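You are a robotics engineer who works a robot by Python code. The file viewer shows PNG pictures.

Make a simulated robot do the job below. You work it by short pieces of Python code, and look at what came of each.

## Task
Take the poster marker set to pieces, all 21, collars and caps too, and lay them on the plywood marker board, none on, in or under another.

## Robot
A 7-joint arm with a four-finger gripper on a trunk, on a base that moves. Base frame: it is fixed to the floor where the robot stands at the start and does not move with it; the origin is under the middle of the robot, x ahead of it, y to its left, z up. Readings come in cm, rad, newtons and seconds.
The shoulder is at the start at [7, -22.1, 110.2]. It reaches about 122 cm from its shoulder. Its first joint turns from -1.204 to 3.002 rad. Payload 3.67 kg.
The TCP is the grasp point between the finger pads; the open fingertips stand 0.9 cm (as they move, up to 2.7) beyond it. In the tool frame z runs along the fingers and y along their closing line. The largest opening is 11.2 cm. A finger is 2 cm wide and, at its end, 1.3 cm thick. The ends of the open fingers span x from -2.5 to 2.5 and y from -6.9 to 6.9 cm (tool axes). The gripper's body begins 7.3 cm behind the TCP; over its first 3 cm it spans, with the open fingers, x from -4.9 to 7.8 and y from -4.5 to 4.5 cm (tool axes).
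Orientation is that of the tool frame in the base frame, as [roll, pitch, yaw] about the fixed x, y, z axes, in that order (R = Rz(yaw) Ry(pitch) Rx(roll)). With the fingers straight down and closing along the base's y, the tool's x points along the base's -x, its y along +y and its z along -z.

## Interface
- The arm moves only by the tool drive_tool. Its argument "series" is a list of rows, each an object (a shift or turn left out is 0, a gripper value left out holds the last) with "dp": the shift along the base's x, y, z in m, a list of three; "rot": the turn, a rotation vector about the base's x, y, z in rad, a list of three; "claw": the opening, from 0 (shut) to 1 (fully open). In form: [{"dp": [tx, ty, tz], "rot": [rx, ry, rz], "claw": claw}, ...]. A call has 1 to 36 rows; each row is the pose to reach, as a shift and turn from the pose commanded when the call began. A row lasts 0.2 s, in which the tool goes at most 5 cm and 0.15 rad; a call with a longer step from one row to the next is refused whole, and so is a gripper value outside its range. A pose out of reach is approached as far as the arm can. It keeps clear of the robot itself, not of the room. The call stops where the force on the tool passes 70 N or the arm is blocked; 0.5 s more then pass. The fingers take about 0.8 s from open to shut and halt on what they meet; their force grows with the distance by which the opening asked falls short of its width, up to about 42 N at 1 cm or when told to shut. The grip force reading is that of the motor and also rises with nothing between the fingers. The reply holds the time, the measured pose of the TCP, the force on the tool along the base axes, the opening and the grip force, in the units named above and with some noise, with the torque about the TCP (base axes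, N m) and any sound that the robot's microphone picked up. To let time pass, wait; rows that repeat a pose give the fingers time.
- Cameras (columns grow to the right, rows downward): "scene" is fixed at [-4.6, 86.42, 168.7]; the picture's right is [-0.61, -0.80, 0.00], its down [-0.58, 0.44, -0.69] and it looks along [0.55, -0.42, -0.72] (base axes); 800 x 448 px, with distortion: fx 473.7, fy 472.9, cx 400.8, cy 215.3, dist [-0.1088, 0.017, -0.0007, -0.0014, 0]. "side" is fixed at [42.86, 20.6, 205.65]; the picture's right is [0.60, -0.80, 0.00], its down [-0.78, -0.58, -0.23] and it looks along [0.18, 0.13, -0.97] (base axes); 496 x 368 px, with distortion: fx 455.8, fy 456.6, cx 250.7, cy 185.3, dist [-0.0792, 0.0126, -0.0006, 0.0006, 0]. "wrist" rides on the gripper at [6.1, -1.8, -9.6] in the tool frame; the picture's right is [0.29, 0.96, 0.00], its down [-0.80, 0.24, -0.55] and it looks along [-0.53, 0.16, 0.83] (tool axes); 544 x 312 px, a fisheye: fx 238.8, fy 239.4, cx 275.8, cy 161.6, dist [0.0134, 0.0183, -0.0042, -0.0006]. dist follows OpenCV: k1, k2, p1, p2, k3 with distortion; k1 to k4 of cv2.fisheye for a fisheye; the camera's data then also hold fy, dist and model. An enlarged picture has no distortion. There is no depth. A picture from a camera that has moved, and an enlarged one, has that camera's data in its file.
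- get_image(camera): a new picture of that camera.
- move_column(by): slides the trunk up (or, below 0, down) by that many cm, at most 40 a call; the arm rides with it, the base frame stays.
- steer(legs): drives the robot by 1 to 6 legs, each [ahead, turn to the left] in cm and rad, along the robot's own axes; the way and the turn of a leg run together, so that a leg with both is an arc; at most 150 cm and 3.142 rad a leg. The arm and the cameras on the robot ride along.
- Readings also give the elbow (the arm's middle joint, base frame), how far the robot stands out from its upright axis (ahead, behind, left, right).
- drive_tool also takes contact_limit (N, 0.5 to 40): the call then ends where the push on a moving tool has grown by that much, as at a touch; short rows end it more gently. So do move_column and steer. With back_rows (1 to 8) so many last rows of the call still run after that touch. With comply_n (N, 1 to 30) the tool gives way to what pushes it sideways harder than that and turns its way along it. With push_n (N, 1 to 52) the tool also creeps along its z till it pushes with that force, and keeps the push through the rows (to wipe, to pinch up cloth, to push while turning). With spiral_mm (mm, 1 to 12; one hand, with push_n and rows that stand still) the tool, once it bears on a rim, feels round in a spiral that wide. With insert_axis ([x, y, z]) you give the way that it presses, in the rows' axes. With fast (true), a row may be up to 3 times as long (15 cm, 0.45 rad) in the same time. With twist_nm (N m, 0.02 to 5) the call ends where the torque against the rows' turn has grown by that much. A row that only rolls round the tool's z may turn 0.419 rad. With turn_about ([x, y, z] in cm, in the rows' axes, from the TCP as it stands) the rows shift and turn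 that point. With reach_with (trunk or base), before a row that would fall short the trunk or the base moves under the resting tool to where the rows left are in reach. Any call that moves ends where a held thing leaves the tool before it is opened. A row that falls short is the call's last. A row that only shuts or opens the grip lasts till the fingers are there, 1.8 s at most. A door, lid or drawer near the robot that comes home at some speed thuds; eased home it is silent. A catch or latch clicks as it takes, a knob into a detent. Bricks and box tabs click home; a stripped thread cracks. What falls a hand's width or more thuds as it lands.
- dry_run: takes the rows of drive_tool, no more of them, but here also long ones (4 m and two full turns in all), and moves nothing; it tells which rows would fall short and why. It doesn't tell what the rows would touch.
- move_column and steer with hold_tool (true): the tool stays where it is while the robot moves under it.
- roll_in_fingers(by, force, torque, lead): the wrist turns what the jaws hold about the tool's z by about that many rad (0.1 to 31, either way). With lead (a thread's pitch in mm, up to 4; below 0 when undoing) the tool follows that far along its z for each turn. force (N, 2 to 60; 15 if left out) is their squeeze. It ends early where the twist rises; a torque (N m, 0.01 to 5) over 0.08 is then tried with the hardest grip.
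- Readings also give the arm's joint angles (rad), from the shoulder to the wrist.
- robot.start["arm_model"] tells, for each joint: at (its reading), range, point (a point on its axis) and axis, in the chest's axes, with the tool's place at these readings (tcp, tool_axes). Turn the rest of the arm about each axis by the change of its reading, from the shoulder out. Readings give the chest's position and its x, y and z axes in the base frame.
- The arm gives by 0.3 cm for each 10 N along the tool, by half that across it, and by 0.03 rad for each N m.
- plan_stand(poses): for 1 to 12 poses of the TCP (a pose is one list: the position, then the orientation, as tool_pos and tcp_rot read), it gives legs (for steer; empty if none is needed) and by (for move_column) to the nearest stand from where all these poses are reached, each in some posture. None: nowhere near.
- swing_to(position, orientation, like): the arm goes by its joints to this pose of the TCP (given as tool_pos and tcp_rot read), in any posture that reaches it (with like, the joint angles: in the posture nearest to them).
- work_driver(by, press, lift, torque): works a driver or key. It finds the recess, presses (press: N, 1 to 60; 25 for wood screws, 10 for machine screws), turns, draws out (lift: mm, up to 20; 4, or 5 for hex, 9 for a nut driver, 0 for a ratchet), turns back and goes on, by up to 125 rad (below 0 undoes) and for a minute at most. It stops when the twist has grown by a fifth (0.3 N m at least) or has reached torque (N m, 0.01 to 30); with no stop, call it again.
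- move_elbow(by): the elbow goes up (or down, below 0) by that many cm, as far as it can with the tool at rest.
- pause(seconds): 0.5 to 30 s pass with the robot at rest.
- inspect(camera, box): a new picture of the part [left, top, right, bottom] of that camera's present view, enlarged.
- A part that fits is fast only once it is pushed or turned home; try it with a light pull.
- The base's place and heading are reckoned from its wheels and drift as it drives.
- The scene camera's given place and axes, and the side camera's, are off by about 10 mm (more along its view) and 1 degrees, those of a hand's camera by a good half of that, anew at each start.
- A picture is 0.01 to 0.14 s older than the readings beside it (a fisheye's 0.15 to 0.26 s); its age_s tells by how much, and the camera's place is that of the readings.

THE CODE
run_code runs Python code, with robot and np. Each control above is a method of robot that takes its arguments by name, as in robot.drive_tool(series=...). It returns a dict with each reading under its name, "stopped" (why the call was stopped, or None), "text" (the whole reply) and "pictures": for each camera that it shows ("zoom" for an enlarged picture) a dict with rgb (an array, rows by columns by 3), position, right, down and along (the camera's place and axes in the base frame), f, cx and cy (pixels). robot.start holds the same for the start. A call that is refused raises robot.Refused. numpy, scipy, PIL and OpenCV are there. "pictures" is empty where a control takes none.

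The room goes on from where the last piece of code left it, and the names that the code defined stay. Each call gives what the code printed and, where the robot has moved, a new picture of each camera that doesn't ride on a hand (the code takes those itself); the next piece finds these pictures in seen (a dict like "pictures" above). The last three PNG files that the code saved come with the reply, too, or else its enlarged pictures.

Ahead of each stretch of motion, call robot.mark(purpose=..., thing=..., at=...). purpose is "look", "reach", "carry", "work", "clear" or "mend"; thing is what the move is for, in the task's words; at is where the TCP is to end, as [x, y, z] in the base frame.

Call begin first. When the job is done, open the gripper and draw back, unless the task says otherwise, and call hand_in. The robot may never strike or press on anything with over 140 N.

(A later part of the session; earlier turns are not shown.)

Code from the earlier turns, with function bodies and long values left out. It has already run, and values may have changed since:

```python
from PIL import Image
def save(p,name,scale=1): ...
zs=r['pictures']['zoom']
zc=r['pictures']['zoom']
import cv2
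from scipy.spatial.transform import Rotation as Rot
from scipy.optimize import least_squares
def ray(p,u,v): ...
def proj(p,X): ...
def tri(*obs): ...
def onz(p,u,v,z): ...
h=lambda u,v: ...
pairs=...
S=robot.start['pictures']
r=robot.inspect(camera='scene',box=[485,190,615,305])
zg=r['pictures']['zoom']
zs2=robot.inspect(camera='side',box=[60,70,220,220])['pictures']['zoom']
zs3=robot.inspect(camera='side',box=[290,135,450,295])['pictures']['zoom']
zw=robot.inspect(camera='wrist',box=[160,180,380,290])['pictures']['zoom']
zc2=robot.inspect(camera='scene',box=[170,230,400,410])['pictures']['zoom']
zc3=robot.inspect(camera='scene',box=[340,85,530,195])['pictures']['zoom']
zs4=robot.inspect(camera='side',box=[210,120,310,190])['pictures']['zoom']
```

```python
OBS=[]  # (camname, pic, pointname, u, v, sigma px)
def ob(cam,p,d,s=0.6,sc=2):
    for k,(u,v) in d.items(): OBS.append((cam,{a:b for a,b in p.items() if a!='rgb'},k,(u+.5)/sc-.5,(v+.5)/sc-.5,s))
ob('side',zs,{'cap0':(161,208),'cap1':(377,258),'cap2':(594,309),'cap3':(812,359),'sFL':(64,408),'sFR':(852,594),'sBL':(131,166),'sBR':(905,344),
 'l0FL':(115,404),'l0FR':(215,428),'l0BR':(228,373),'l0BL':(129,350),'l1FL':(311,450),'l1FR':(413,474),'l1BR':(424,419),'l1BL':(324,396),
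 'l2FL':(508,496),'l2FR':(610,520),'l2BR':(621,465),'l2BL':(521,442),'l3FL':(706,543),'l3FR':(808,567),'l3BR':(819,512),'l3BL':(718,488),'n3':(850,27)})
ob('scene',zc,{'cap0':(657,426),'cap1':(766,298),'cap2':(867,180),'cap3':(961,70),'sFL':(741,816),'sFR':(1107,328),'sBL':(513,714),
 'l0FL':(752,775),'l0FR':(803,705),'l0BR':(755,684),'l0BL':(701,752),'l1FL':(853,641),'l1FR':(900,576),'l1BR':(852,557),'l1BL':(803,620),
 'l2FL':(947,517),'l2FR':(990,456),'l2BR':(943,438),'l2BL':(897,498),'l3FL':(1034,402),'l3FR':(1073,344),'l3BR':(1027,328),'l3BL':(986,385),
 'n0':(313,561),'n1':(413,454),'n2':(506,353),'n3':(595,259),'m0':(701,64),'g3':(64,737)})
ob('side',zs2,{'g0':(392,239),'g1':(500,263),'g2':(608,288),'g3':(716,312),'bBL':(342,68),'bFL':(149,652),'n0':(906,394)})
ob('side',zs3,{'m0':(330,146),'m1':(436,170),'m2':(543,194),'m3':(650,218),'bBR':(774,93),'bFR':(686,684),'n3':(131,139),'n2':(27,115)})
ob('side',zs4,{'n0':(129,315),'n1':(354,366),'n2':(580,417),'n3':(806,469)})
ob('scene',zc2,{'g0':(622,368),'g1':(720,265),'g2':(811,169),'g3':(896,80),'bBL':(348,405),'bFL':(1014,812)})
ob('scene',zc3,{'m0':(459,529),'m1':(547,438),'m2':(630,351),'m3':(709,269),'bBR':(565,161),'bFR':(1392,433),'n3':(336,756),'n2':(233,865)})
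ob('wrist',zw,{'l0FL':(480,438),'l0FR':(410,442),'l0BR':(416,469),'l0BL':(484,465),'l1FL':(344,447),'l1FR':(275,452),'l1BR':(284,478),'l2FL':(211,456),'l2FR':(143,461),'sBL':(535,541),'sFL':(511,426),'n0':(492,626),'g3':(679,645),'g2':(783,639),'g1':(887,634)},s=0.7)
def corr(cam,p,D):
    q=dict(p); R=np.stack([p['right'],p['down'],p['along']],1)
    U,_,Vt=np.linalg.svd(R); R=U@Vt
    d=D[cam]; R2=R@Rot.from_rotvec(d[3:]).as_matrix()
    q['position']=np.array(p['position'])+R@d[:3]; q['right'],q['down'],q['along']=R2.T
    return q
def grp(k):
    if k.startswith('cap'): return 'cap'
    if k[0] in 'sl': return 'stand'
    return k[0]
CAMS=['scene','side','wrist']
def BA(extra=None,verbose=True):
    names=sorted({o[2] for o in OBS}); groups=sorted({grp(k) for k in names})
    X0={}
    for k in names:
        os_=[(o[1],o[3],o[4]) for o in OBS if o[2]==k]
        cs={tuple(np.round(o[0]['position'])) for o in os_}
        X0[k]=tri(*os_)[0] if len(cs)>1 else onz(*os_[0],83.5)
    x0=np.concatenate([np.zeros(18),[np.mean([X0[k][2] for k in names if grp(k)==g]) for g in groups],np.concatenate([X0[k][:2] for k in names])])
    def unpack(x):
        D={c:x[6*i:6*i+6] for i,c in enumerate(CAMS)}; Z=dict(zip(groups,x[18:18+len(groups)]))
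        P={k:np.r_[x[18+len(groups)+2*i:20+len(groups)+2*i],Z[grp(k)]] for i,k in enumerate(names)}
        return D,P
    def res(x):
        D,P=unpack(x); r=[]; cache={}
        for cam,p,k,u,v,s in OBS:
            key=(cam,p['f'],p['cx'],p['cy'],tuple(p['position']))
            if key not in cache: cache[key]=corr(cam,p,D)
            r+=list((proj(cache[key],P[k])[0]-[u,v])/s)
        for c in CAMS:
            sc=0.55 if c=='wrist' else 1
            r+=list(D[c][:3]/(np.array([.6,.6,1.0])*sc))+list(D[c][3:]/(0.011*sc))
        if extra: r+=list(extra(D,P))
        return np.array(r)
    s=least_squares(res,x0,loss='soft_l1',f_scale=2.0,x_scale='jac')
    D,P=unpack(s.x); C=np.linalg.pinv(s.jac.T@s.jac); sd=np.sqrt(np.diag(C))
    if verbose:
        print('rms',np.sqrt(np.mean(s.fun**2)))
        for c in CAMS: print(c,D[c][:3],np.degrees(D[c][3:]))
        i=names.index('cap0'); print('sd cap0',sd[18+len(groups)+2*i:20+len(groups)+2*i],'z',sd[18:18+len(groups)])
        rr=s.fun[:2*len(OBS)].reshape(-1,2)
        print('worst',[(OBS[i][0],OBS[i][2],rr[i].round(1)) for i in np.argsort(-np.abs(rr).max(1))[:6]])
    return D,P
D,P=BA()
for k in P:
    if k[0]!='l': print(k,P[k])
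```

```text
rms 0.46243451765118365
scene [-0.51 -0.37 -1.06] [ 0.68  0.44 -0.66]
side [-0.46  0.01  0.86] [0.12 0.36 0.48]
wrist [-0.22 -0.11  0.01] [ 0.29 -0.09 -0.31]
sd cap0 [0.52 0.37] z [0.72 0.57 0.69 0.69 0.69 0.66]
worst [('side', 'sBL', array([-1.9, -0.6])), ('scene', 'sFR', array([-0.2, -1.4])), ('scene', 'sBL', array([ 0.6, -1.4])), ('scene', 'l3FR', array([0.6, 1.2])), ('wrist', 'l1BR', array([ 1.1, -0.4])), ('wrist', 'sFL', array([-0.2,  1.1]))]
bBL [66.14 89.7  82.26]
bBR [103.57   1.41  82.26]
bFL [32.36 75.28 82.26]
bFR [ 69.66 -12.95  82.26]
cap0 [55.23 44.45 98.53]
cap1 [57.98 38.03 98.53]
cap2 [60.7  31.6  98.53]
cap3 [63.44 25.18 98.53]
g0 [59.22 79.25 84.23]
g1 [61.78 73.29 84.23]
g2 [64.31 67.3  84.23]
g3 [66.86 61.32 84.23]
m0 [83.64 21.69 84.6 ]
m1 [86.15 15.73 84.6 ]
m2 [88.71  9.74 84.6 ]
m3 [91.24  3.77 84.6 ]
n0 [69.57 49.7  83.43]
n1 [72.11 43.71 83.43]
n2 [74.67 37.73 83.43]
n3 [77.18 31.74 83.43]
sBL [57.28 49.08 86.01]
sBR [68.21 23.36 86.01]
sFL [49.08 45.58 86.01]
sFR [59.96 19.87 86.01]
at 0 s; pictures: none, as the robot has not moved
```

```python
def frame(P):
    c=np.array([P['cap%d'%i] for i in range(4)]); O=c.mean(0); d=c[3]-c[0]; ea=d/np.linalg.norm(d); eb=np.array([-ea[1],ea[0],0]); return O*[1,1,0],ea,eb
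O,ea,eb=frame(P); print(O,ea,eb,np.degrees(np.arctan2(eb[1],eb[0])))
W=lambda a,b,z:O+a*ea+b*eb+np.array([0,0,z])
AB=lambda X:np.array([(X-O)@ea,(X-O)@eb,X[2]])
for k in ['bFL','bBR','sFL','sBR','n0','m0','g3']: print(k,AB(P[k]))
zz=robot.inspect(camera='scene',box=[345,185,430,260])['pictures']['zoom']
q=corr('scene',zz,D)
from PIL import ImageDraw
def overlay(p,q,curves,name,sc=2,texts=(),crop=None):
    im=Image.fromarray(np.asarray(p['rgb']).astype(np.uint8)); im=im.resize((im.width*sc,im.height*sc),Image.LANCZOS); dr=ImageDraw.Draw(im)
    for X,col in curves:
        uv=(proj(q,X)+.5)*sc-.5
        if len(uv)==1: u,v=uv[0]; dr.line([(u-5,v),(u+5,v)],fill=col); dr.line([(u,v-5),(u,v+5)],fill=col)
        else: dr.line([tuple(x) for x in uv],fill=col)
    for X,t in texts:
        u,v=(proj(q,X)[0]+.5)*sc-.5; dr.text((u,v-5),t,fill=(0,0,0))
    if crop: im=im.crop(crop)
    im.save(name)
def circ(c,r,t0=0,t1=2*np.pi): t=np.linspace(t0,t1,49); return np.array(c)+r*np.stack([np.cos(t),np.sin(t),0*t],1)
c=P['cap0']; az=np.arctan2(*(q['position']-c)[[1,0]])
cur=[(circ([c[0],c[1],z],1.5,az-1.57,az-0.3),(0,255,255)) for z in np.arange(86,99,1.0)]+[(circ(c,1.5),(0,0,255))]
overlay(zz,q,cur,'a.png',texts=[(np.array([c[0]+2.2*np.cos(az-1.57),c[1]+2.2*np.sin(az-1.57),z]),'%d'%z) for z in np.arange(86,99,1.0)])
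Rt=np.stack([-ea,np.cross([0,0,-1],-ea),[0,0,-1]],1); print(Rt, Rot.from_matrix(Rt).as_euler('xyz'))
st=robot.start; R0=Rot.from_euler('xyz',st['tcp_rot']).as_matrix(); rv=Rot.from_matrix(Rt@R0.T).as_rotvec()
rows=[{'dp':list((X-np.array(st['tool_pos']))/100),'rot':list(rv)} for X in [W(-10.5,0,105),W(-10.5,0,97.5),W(-34,-4,86),W(-10.5,9,86),W(38,-4,85),W(38,11,92)]]
print(robot.dry_run(series=rows)['text'])
```

```text
[59.34 34.82  0.  ] [ 0.39 -0.92  0.  ] [0.92 0.39 0.  ] 23.078310824939294
bFL [-47.8   -8.96  82.26]
bBR [48.07 27.6  82.26]
sFL [-13.92  -5.21  86.01]
sBR [14.02  3.67 86.01]
n0 [-9.68 15.25 83.43]
m0 [21.61 17.22 84.6 ]
g3 [-21.43  17.31  84.23]
[[-0.39  0.92  0.  ]
 [ 0.92  0.39  0.  ]
 [-0.    0.   -1.  ]] [-3.14  0.    1.97]
would fall short: row 3, 4 (row 3: joint 2 at its end (1 is at the shoulder); short by 19.3 cm and 0.0 rad; another posture of the arm reaches the last pose; with reach_with the robot looks for a place from which the rows are in reach)
at 0 s; pictures: scene, side, a.png
```

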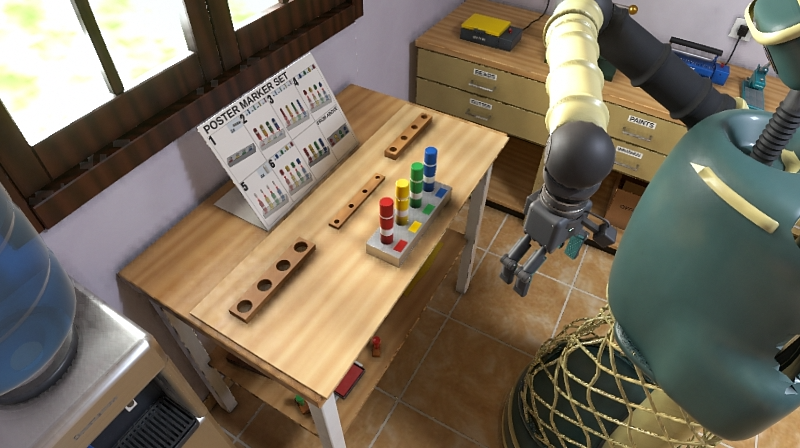

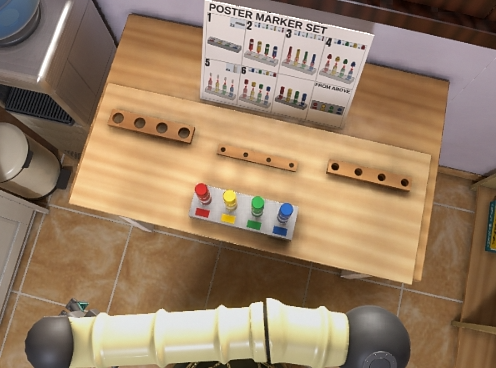

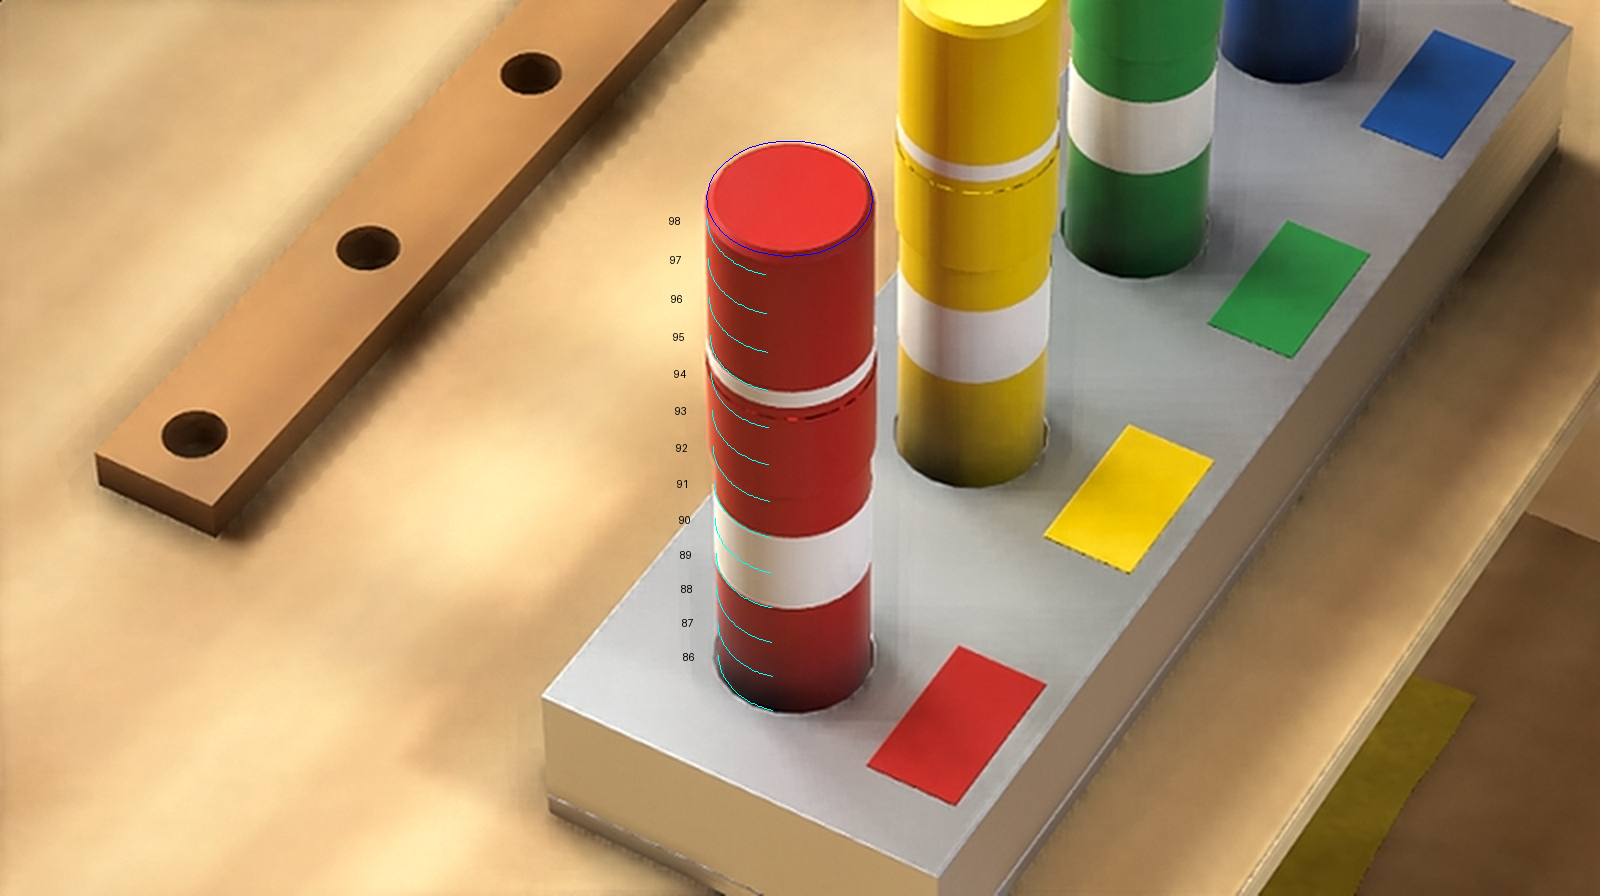

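```python
def dr(pts):
    rows=[{'dp':list((X-np.array(st['tool_pos']))/100),'rot':list(rv)} for X in pts]
    return robot.dry_run(series=rows)['text'].split('\n')[0][:200]
for a,b,z in [(-10.5,0,97),(-10.5,0,92),(-10.5,0,108),(-10.5,9,86),(-3.5,9,86),(3.5,9,86),(-19,-4,86),(-24,-4,86),(20,-4,85),(44,-4,85),(44,11,85),(20,11,85)]:
    print(a,b,z,dr([W(-10.5,0,105),W(a,b,105),W(a,b,z)]))
eul=list(Rot.from_matrix(Rt).as_euler('xyz'))
print(robot.plan_stand(poses=[list(W(*x))+eul for x in [(-34,-4,86),(-10.5,9,86),(-10.5,0,108),(38,-4,85),(38,11,92)]])['text'])
```

```text
-10.5 0 97 every row is in reach
-10.5 0 92 every row is in reach
-10.5 0 108 every row is in reach
-10.5 9 86 every row is in reach
-3.5 9 86 every row is in reach
3.5 9 86 every row is in reach
-19 -4 86 would fall short: row 2, 3 (row 2: joint 2 at its end (1 is at the shoulder); short by 1.3 cm and 0.0 rad; no clear posture reaches the last pose from here; it does with the tool turned by [0.105, 0.2
-24 -4 86 would fall short: row 2, 3 (row 2: joint 2 at its end (1 is at the shoulder); short by 7.1 cm and 0.0 rad; no clear posture reaches the last pose from here; it does with the tool turned by [0.489, 0.2
20 -4 85 every row is in reach
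44 -4 85 every row is in reach
44 11 85 every row is in reach
20 11 85 every row is in reach
legs: [[0.0, 0.785], [10.61, 0.0], [0.0, -0.524]]
by: 0.0
at 0 s; pictures: scene, side
```

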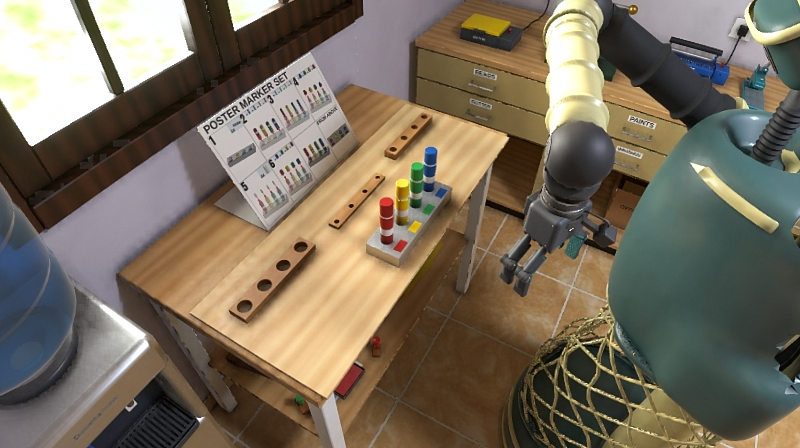

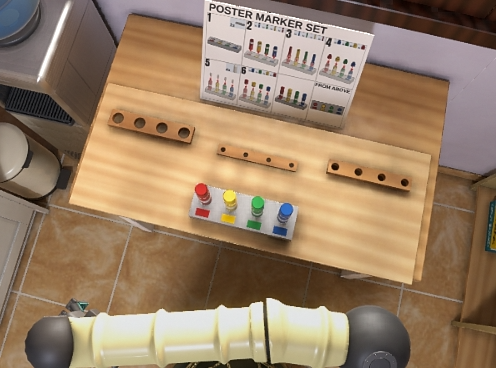

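```python
WMAX=11.19
LOG=[]
class St: pass
S_=St(); S_.last=robot.start
S_.pos=np.array(robot.start['tool_pos'],float); S_.R=Rot.from_euler('xyz',robot.start['tcp_rot']).as_matrix(); S_.claw=1.0
def sync(r):
    S_.pos=np.array(r['tool_pos'],float); S_.R=Rot.from_euler('xyz',r['tcp_rot']).as_matrix(); S_.last=r
def show(r,tag=''):
    Rm=Rot.from_euler('xyz',r['tcp_rot']).as_matrix(); F=np.array(r['contact_force']); T=np.array(r['wrist_torque'])
    extra=[l for l in r['text'].split('\n') if not any(l.startswith(k) for k in ['time','tool_pos','tcp_rot','contact_force','wrist_torque','gripper_width','grip_force','joint angles','elbow','trunk','robot x','stands','chest'])]
    print(tag,'t=%.1f'%r['time'],'abz',AB(np.array(r['tool_pos'])),'rot_err',np.round(np.degrees(Rot.from_matrix(Rm@Rt.T).as_rotvec()),1),'F(a,b,z)',np.array([F@ea,F@eb,F[2]]).round(1),'T',np.array([T@ea,T@eb,T[2]]).round(2),'w',r['gripper_width'],'g',r['grip_force'],'stop',r['stopped'],extra if extra else '')
def plan(pts,vs,rad=3.0,acc=45.):
    """pts: way points (cm), vs: top speed on each leg; corners are rounded; gives samples each 0.2 s and their share of the way"""
    pts=[np.array(p,float) for p in pts]; n=len(pts); rad=[rad]*n if np.isscalar(rad) else [0]+list(rad)+[0]
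    X=[pts[0]];V=[vs[0]]
    def line(a,b,v):
        m=max(1,int(np.linalg.norm(b-a)/0.05))
        for t in np.linspace(0,1,m+1)[1:]: X.append(a+(b-a)*t); V.append(v)
    for i in range(1,n):
        if i==n-1: line(X[-1],pts[i],vs[i-1]); break
        d0=pts[i]-pts[i-1]; d1=pts[i+1]-pts[i]; l0,l1=np.linalg.norm(d0),np.linalg.norm(d1)
        r0=min(rad[i],np.linalg.norm(pts[i]-X[-1])); r1=min(rad[i],l1*(0.999 if i==n-2 else 0.5))
        a=pts[i]-d0/l0*r0; b=pts[i]+d1/l1*r1
        if np.linalg.norm(a-X[-1])>1e-6: line(X[-1],a,vs[i-1])
        if r0+r1>1e-6:
            m=max(2,int((r0+r1)/0.05))
            for t in np.linspace(0,1,m+1)[1:]: X.append((1-t)**2*a+2*t*(1-t)*pts[i]+t*t*b); V.append(max(vs[i-1],vs[i]))
    X=np.array(X);V=np.array(V,float); ds=np.maximum(np.linalg.norm(np.diff(X,axis=0),axis=1),1e-9); s=np.r_[0,np.cumsum(ds)]
    T=np.diff(X,axis=0)/ds[:,None]; k=np.r_[0,np.linalg.norm(np.diff(T,axis=0),axis=1)/ds[1:],0]
    V=np.minimum(V,np.maximum(np.sqrt(acc*1.3/np.maximum(k,1e-6)),2)); V[0]=V[-1]=0
    for i in range(1,len(V)): V[i]=min(V[i],np.sqrt(V[i-1]**2+2*acc*ds[i-1]))
    for i in range(len(V)-2,-1,-1): V[i]=min(V[i],np.sqrt(V[i+1]**2+2*acc*ds[i]))
    t=np.r_[0,np.cumsum(2*ds/np.maximum(V[1:]+V[:-1],1e-6))]; N=max(1,int(np.ceil(t[-1]/0.2)))
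    tt=np.linspace(0,t[-1],N+1)[1:]; ss=np.interp(tt,t,s)
    return np.stack([np.interp(ss,s,X[:,j]) for j in range(3)],1),ss/s[-1]
def send(Ps,Rs=None,ws=None,tag='',quiet=False,**kw):
    rows=[]
    for i,p in enumerate(Ps):
        row={'dp':[float(x) for x in (p-S_.pos)/100]}
        if Rs is not None: row['rot']=[float(x) for x in Rot.from_matrix(Rs[i]@S_.R.T).as_rotvec()]
        if ws is not None and ws[i] is not None: row['claw']=float(np.clip(ws[i]/WMAX,0,1))
        rows.append(row)
    r=robot.drive_tool(series=rows,**kw); LOG.append((tag,r['text']))
    if r['stopped'] or kw.get('comply_n') or kw.get('push_n'): sync(r)
    else:
        S_.pos=np.array(Ps[-1]); S_.last=r
        if Rs is not None: S_.R=Rs[-1]
    if not quiet: show(r,tag)
    return r
def go(pts,vs=20,R=None,w=None,wspan=(0,1),rad=3.0,tag='',hold=0,**kw):
    vs=[vs]*len(pts) if np.isscalar(vs) else vs
    Ps,fr=plan([S_.pos]+list(pts),vs,rad); Rs=None; ws=None
    if R is not None:
        rv=Rot.from_matrix(R@S_.R.T).as_rotvec(); Rs=[Rot.from_rotvec(rv*f).as_matrix()@S_.R for f in fr]
    if w is not None:
        w0=S_.last['gripper_width']; ws=[None if f<=wspan[0] else (w if abs(w-w0)<1.5 else w0+(w-w0)*min(1,(f-wspan[0])/(wspan[1]-wspan[0]))) for f in fr]
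    Ps=list(Ps)
    for _ in range(hold):
        Ps.append(Ps[-1])
        if Rs: Rs.append(Rs[-1])
        if ws: ws.append(ws[-1])
    return send(Ps,Rs,ws,tag,**kw)
def wpic(): return robot.get_image(camera='wrist')['pictures']['wrist']
def zoom(cam,box): return robot.inspect(camera=cam,box=[int(x) for x in box])['pictures']['zoom']
robot.mark(purpose='reach',thing='red cap',at=list(W(-10.5,0,98)))
r=robot.steer(legs=[[0,0.42]],hold_tool=True); print(r['text']); sync(r)
p0=S_.pos.copy(); pH=W(-10.5,0,105); pM=W(-13,-8,109)
r=go([pM],18,R=Rt,w=5.6,tag='on the way'); print(r['joint angles'])
w1=wpic(); save(w1,'a.png',2)
```

```text
time: 4.3
tool_pos: [18.21, 39.91, 111.23]
tcp_rot: [3.139, 0.001, 3.141]
contact_force: [-0.2, 0.1, -0.4]
wrist_torque: [0.01, 0.01, 0.02]
gripper_width: 11.19
grip_force: 0.0
joint angles: [2.042, -0.072, 1.752, 1.958, 2.054, 1.518, -0.66]
elbow: [54.02, 8.0, 133.91]
trunk travel left (down, up): [-55.0, 29.0]
robot x, y, heading: [0.13, 0.25, 0.42]
stands out: [62.3, 28.0, 37.1, 30.0]
chest position: [0.1, 0.07, 110.25]
chest axes: [[0.9128, 0.4084, -0.0003], [-0.4084, 0.9128, 0.0002], [0.0003, -0.0001, 1.0]]
on the way t=7.4 abz [-13.12  -7.92 108.91] rot_err [-0.3  0.  -0. ] F(a,b,z) [-0.3 -0.6  0.5] T [ 0.01  0.01 -0.01] w 5.59 g 0.0 stop None ["joints allow a turn about the tool's z of: [3.665, -2.967]"]
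[2.046, 0.155, 1.454, 1.686, 2.035, 1.489, -0.07]
at 7 s; pictures: scene, side, a.png
```

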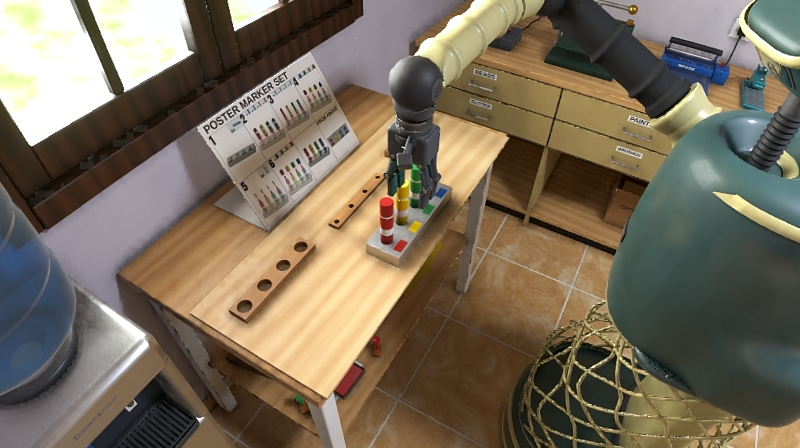

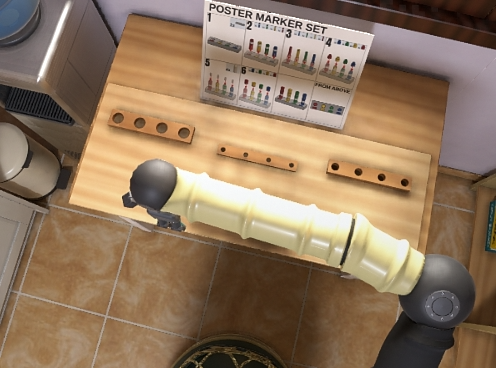

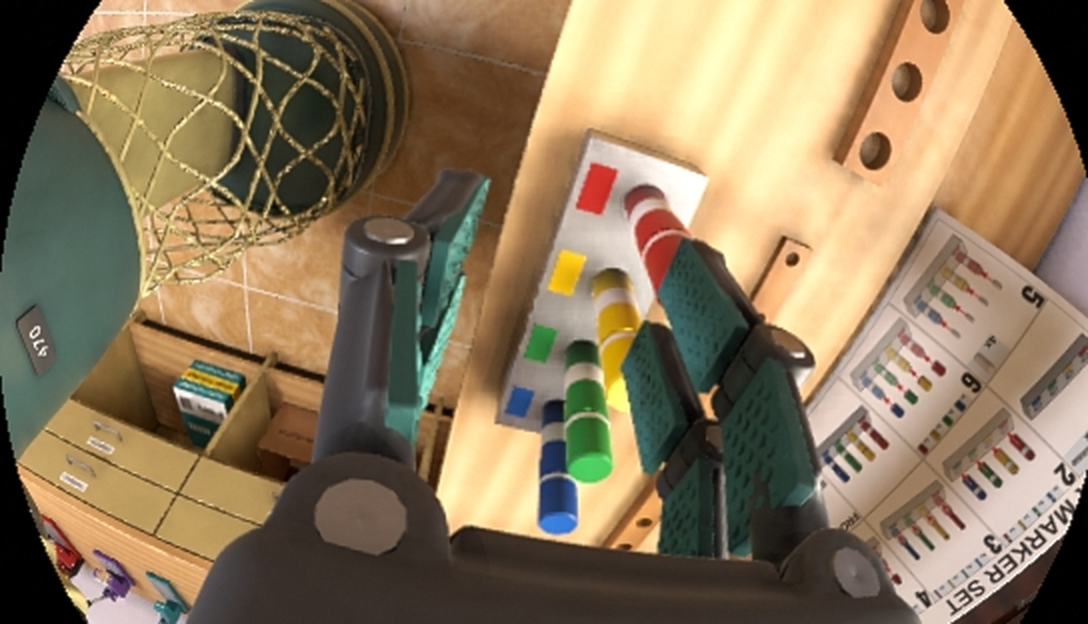

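```python
r1=robot.get_image(camera='wrist')
zw1=zoom('wrist',[225,50,425,280]); save(zw1,'a.png',2); zg1=zoom('scene',[360,130,470,225]); T1=(np.array(r['tool_pos']),Rot.from_euler('xyz',r['tcp_rot']).as_matrix())
print({k:v for k,v in zw1.items() if k!='rgb'})
r=go([W(-10.5,0,106),W(-10.5,0,103.5)],12,R=Rt,tag='over red',rad=2.5); T2=(np.array(r['tool_pos']),Rot.from_euler('xyz',r['tcp_rot']).as_matrix())
w2=wpic(); zw2=zoom('wrist',[185,50,385,280]); save(zw2,'b.png',2); zg2=zoom('scene',[335,140,445,245]); save(zg2,'c.png',2)
```

```text
{'position': array([ 43.15,  48.74, 118.64]), 'right': array([ 0.77,  0.64, -0.  ]), 'down': array([ 0.53, -0.64,  0.55]), 'along': array([ 0.35, -0.43, -0.83]), 'f': 453.1, 'cx': 147.2, 'cy': 262.3, 'age_s': 0.205}
over red t=8.9 abz [-10.64   0.08 103.44] rot_err [-0.3  0.1 -0. ] F(a,b,z) [ 0.3 -0.2  0.1] T [ 0.02 -0.01  0.01] w 5.59 g 0.1 stop None ["joints allow a turn about the tool's z of: [3.665, -2.793]"]
at 9 s; pictures: scene, side, a.png, b.png, c.png
```

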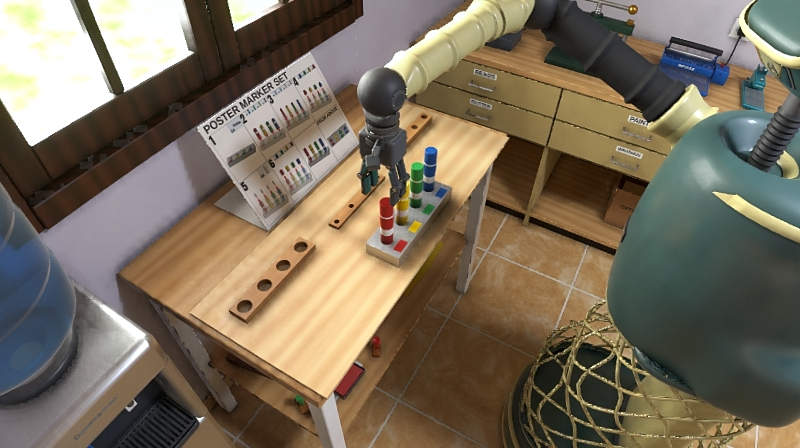

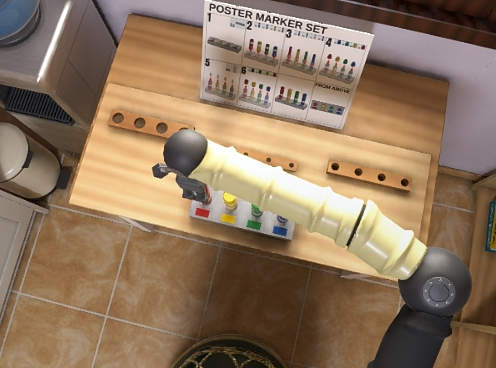

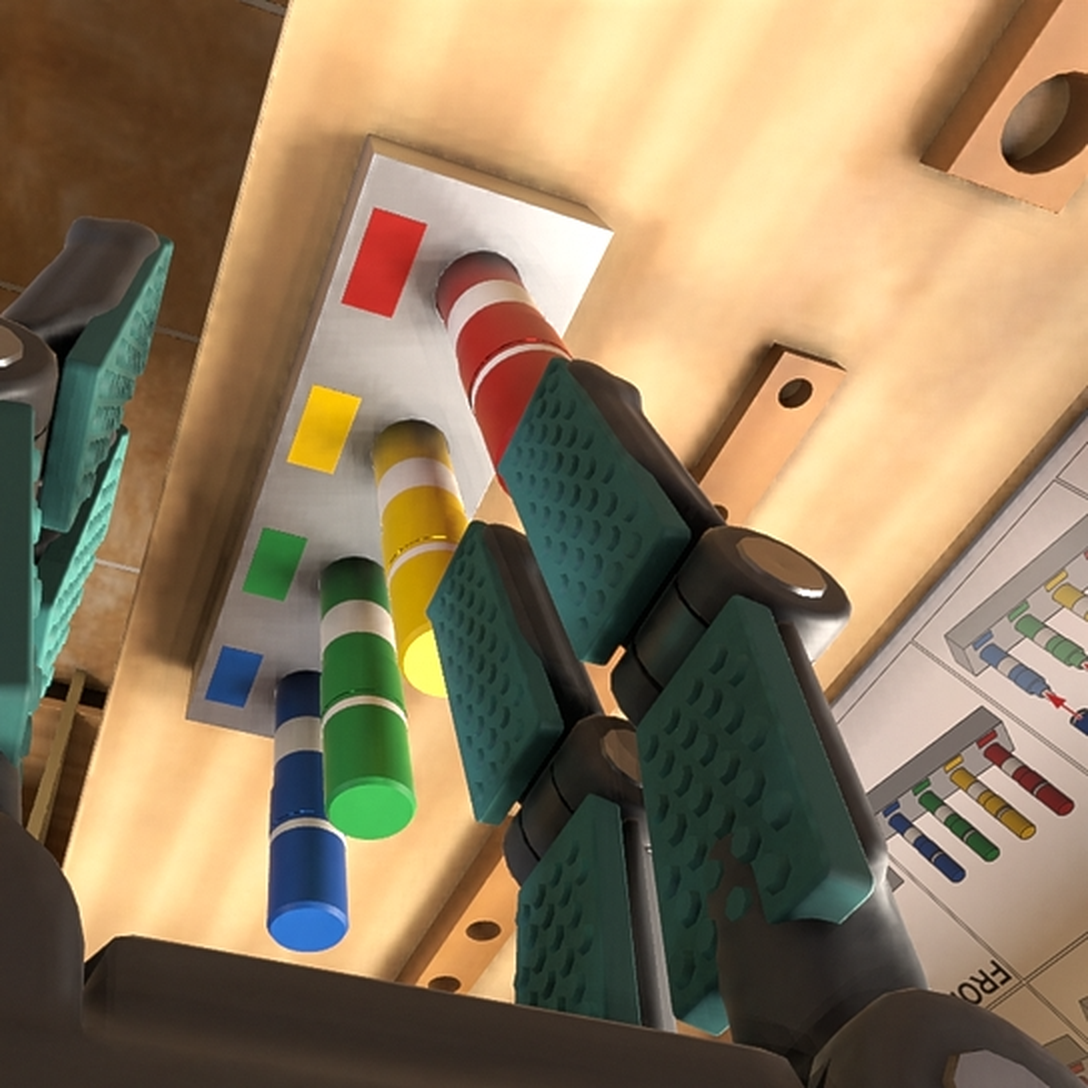

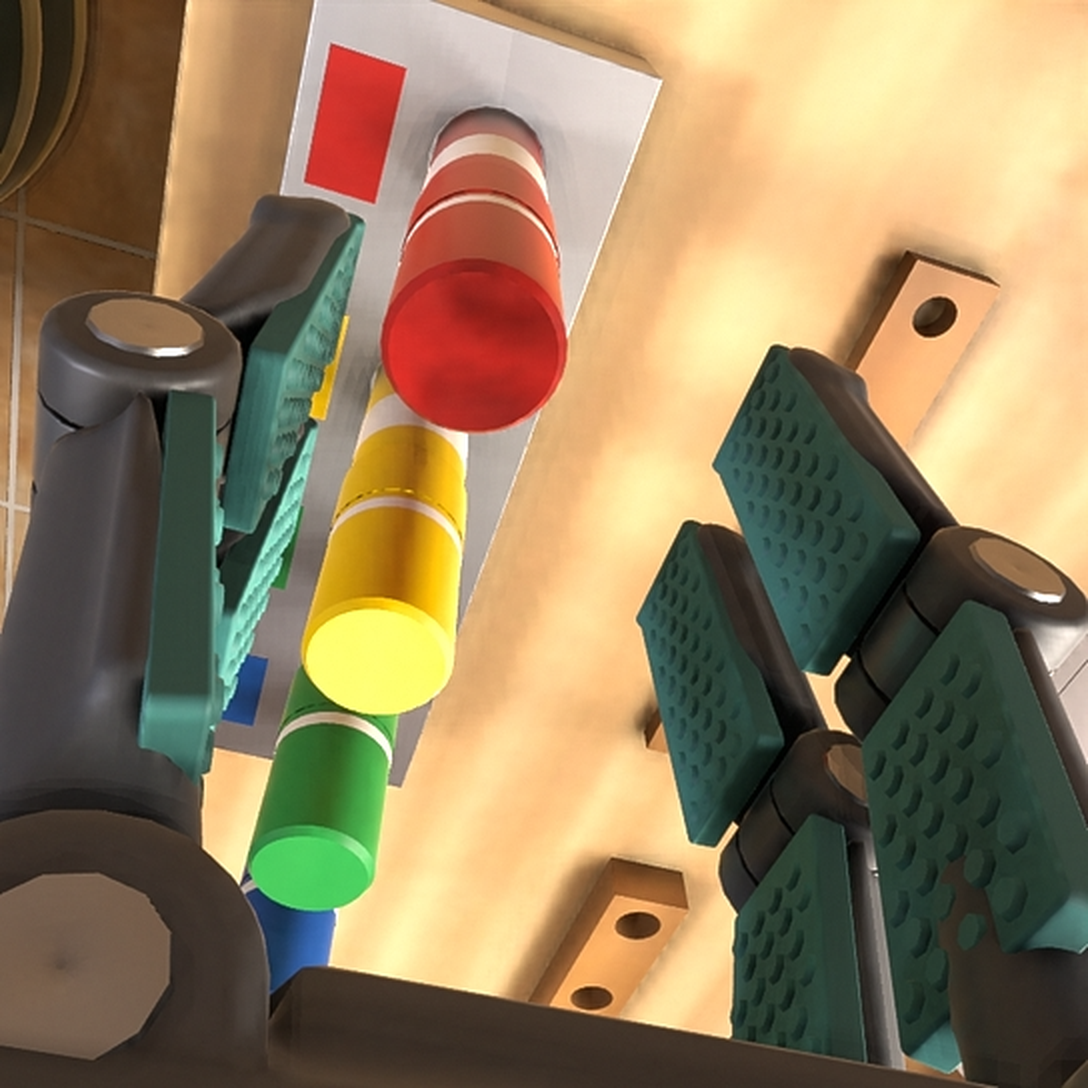

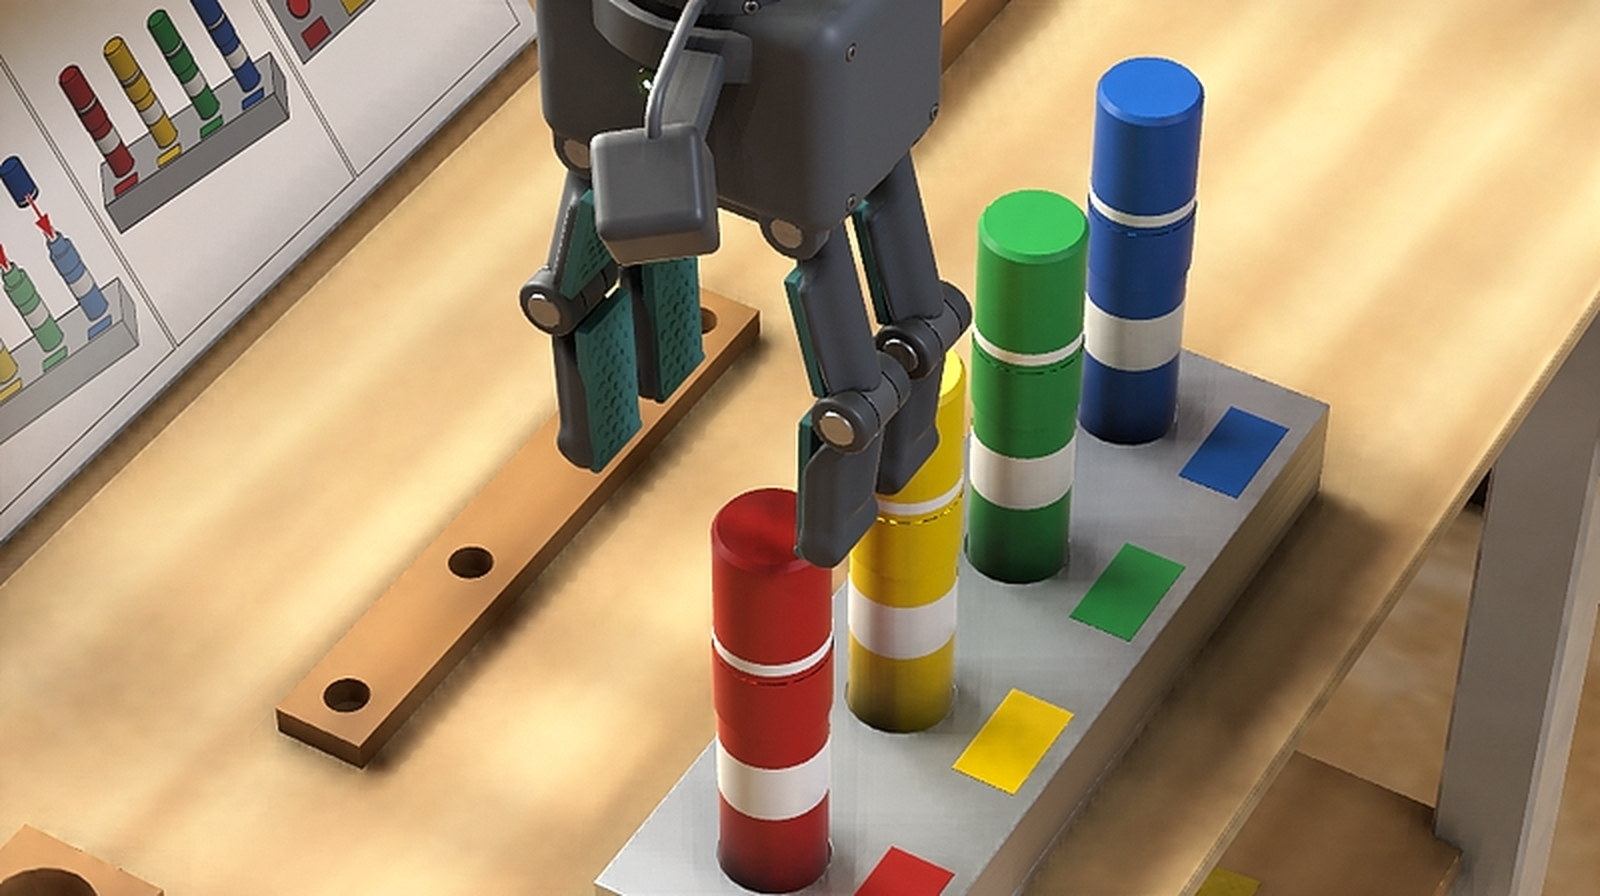

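```python
OBS=[o for o in OBS if o[0]!='wrist']
ob('wrist',zw1,{'l0FL':(374,208),'l0BL':(427,225),'l0BR':(391,317),'l0FR':(342,302),'l1FL':(313,386),'l1BL':(361,399),'l1BR':(333,473),'l1FR':(287,461),
 'l2FL':(264,528),'l2BL':(307,539),'l2BR':(284,601),'l2FR':(243,591),'l3FL':(224,646),'l3BL':(263,654),'l3BR':(244,707),'l3FR':(206,699),'sBL':(614,233),'sFL':(375,153),'sFR':(187,719),'n0':(795,393),'m0':(484,930),'cap2':(371,812),'cap3':(307,929)},s=0.6)
ob('wrist',zw2,{'l0FL':(330,44),'l0BL':(406,67),'l0BR':(376,204),'l0FR':(304,183),'sBL':(662,79),'sBR':(401,787),'n0':(934,316),'m0':(637,925),'m1':(592,997),'cap0':(475,351),'cap1':(377,661),'cap2':(311,873),'l3BL':(268,658),'l3BR':(253,725)},s=0.6)
za=zoom('wrist',[300,100,380,240]); save(za,'a.png',2)
zb=zoom('wrist',[205,80,275,210]); save(zb,'b.png',2)
zc_=zoom('scene',[350,165,415,210]); save(zc_,'c.png',2)
D,P=BA(); print(frame(P)); print([AB(P[k]) for k in ['cap0','cap3','sFL','bFL']])
```

```text
rms 3.8141563665074063
scene [ 0.57 -0.57 -0.8 ] [ 0.45 -0.09 -1.73]
side [ 0.   -0.77  1.41] [-0.28 -0.03 -0.62]
wrist [-0.08 -0.14  0.03] [ 0.61  0.03 -1.55]
sd cap0 [0.31 0.31] z [0.46 0.42 0.45 0.45 0.45 0.43]
worst [('wrist', 'm0', array([ 35.8, -49.7])), ('wrist', 'cap2', array([-0.4, -2.1])), ('scene', 'sBL', array([ 0.7, -2.1])), ('side', 'sBL', array([-2. , -0.9])), ('wrist', 'sBR', array([-0. ,  1.7])), ('wrist', 'm0', array([0.2, 1.7]))]
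(array([59.25, 35.  ,  0.  ]), array([ 0.41, -0.91,  0.  ]), array([0.91, 0.41, 0.  ]))
[array([-10.65,  -0.21,  98.4 ]), array([10.25,  0.19, 98.4 ]), array([-13.98,  -5.57,  85.93]), array([-47.66,  -9.97,  82.11])]
at 9 s; pictures: a.png, b.png, c.png
```

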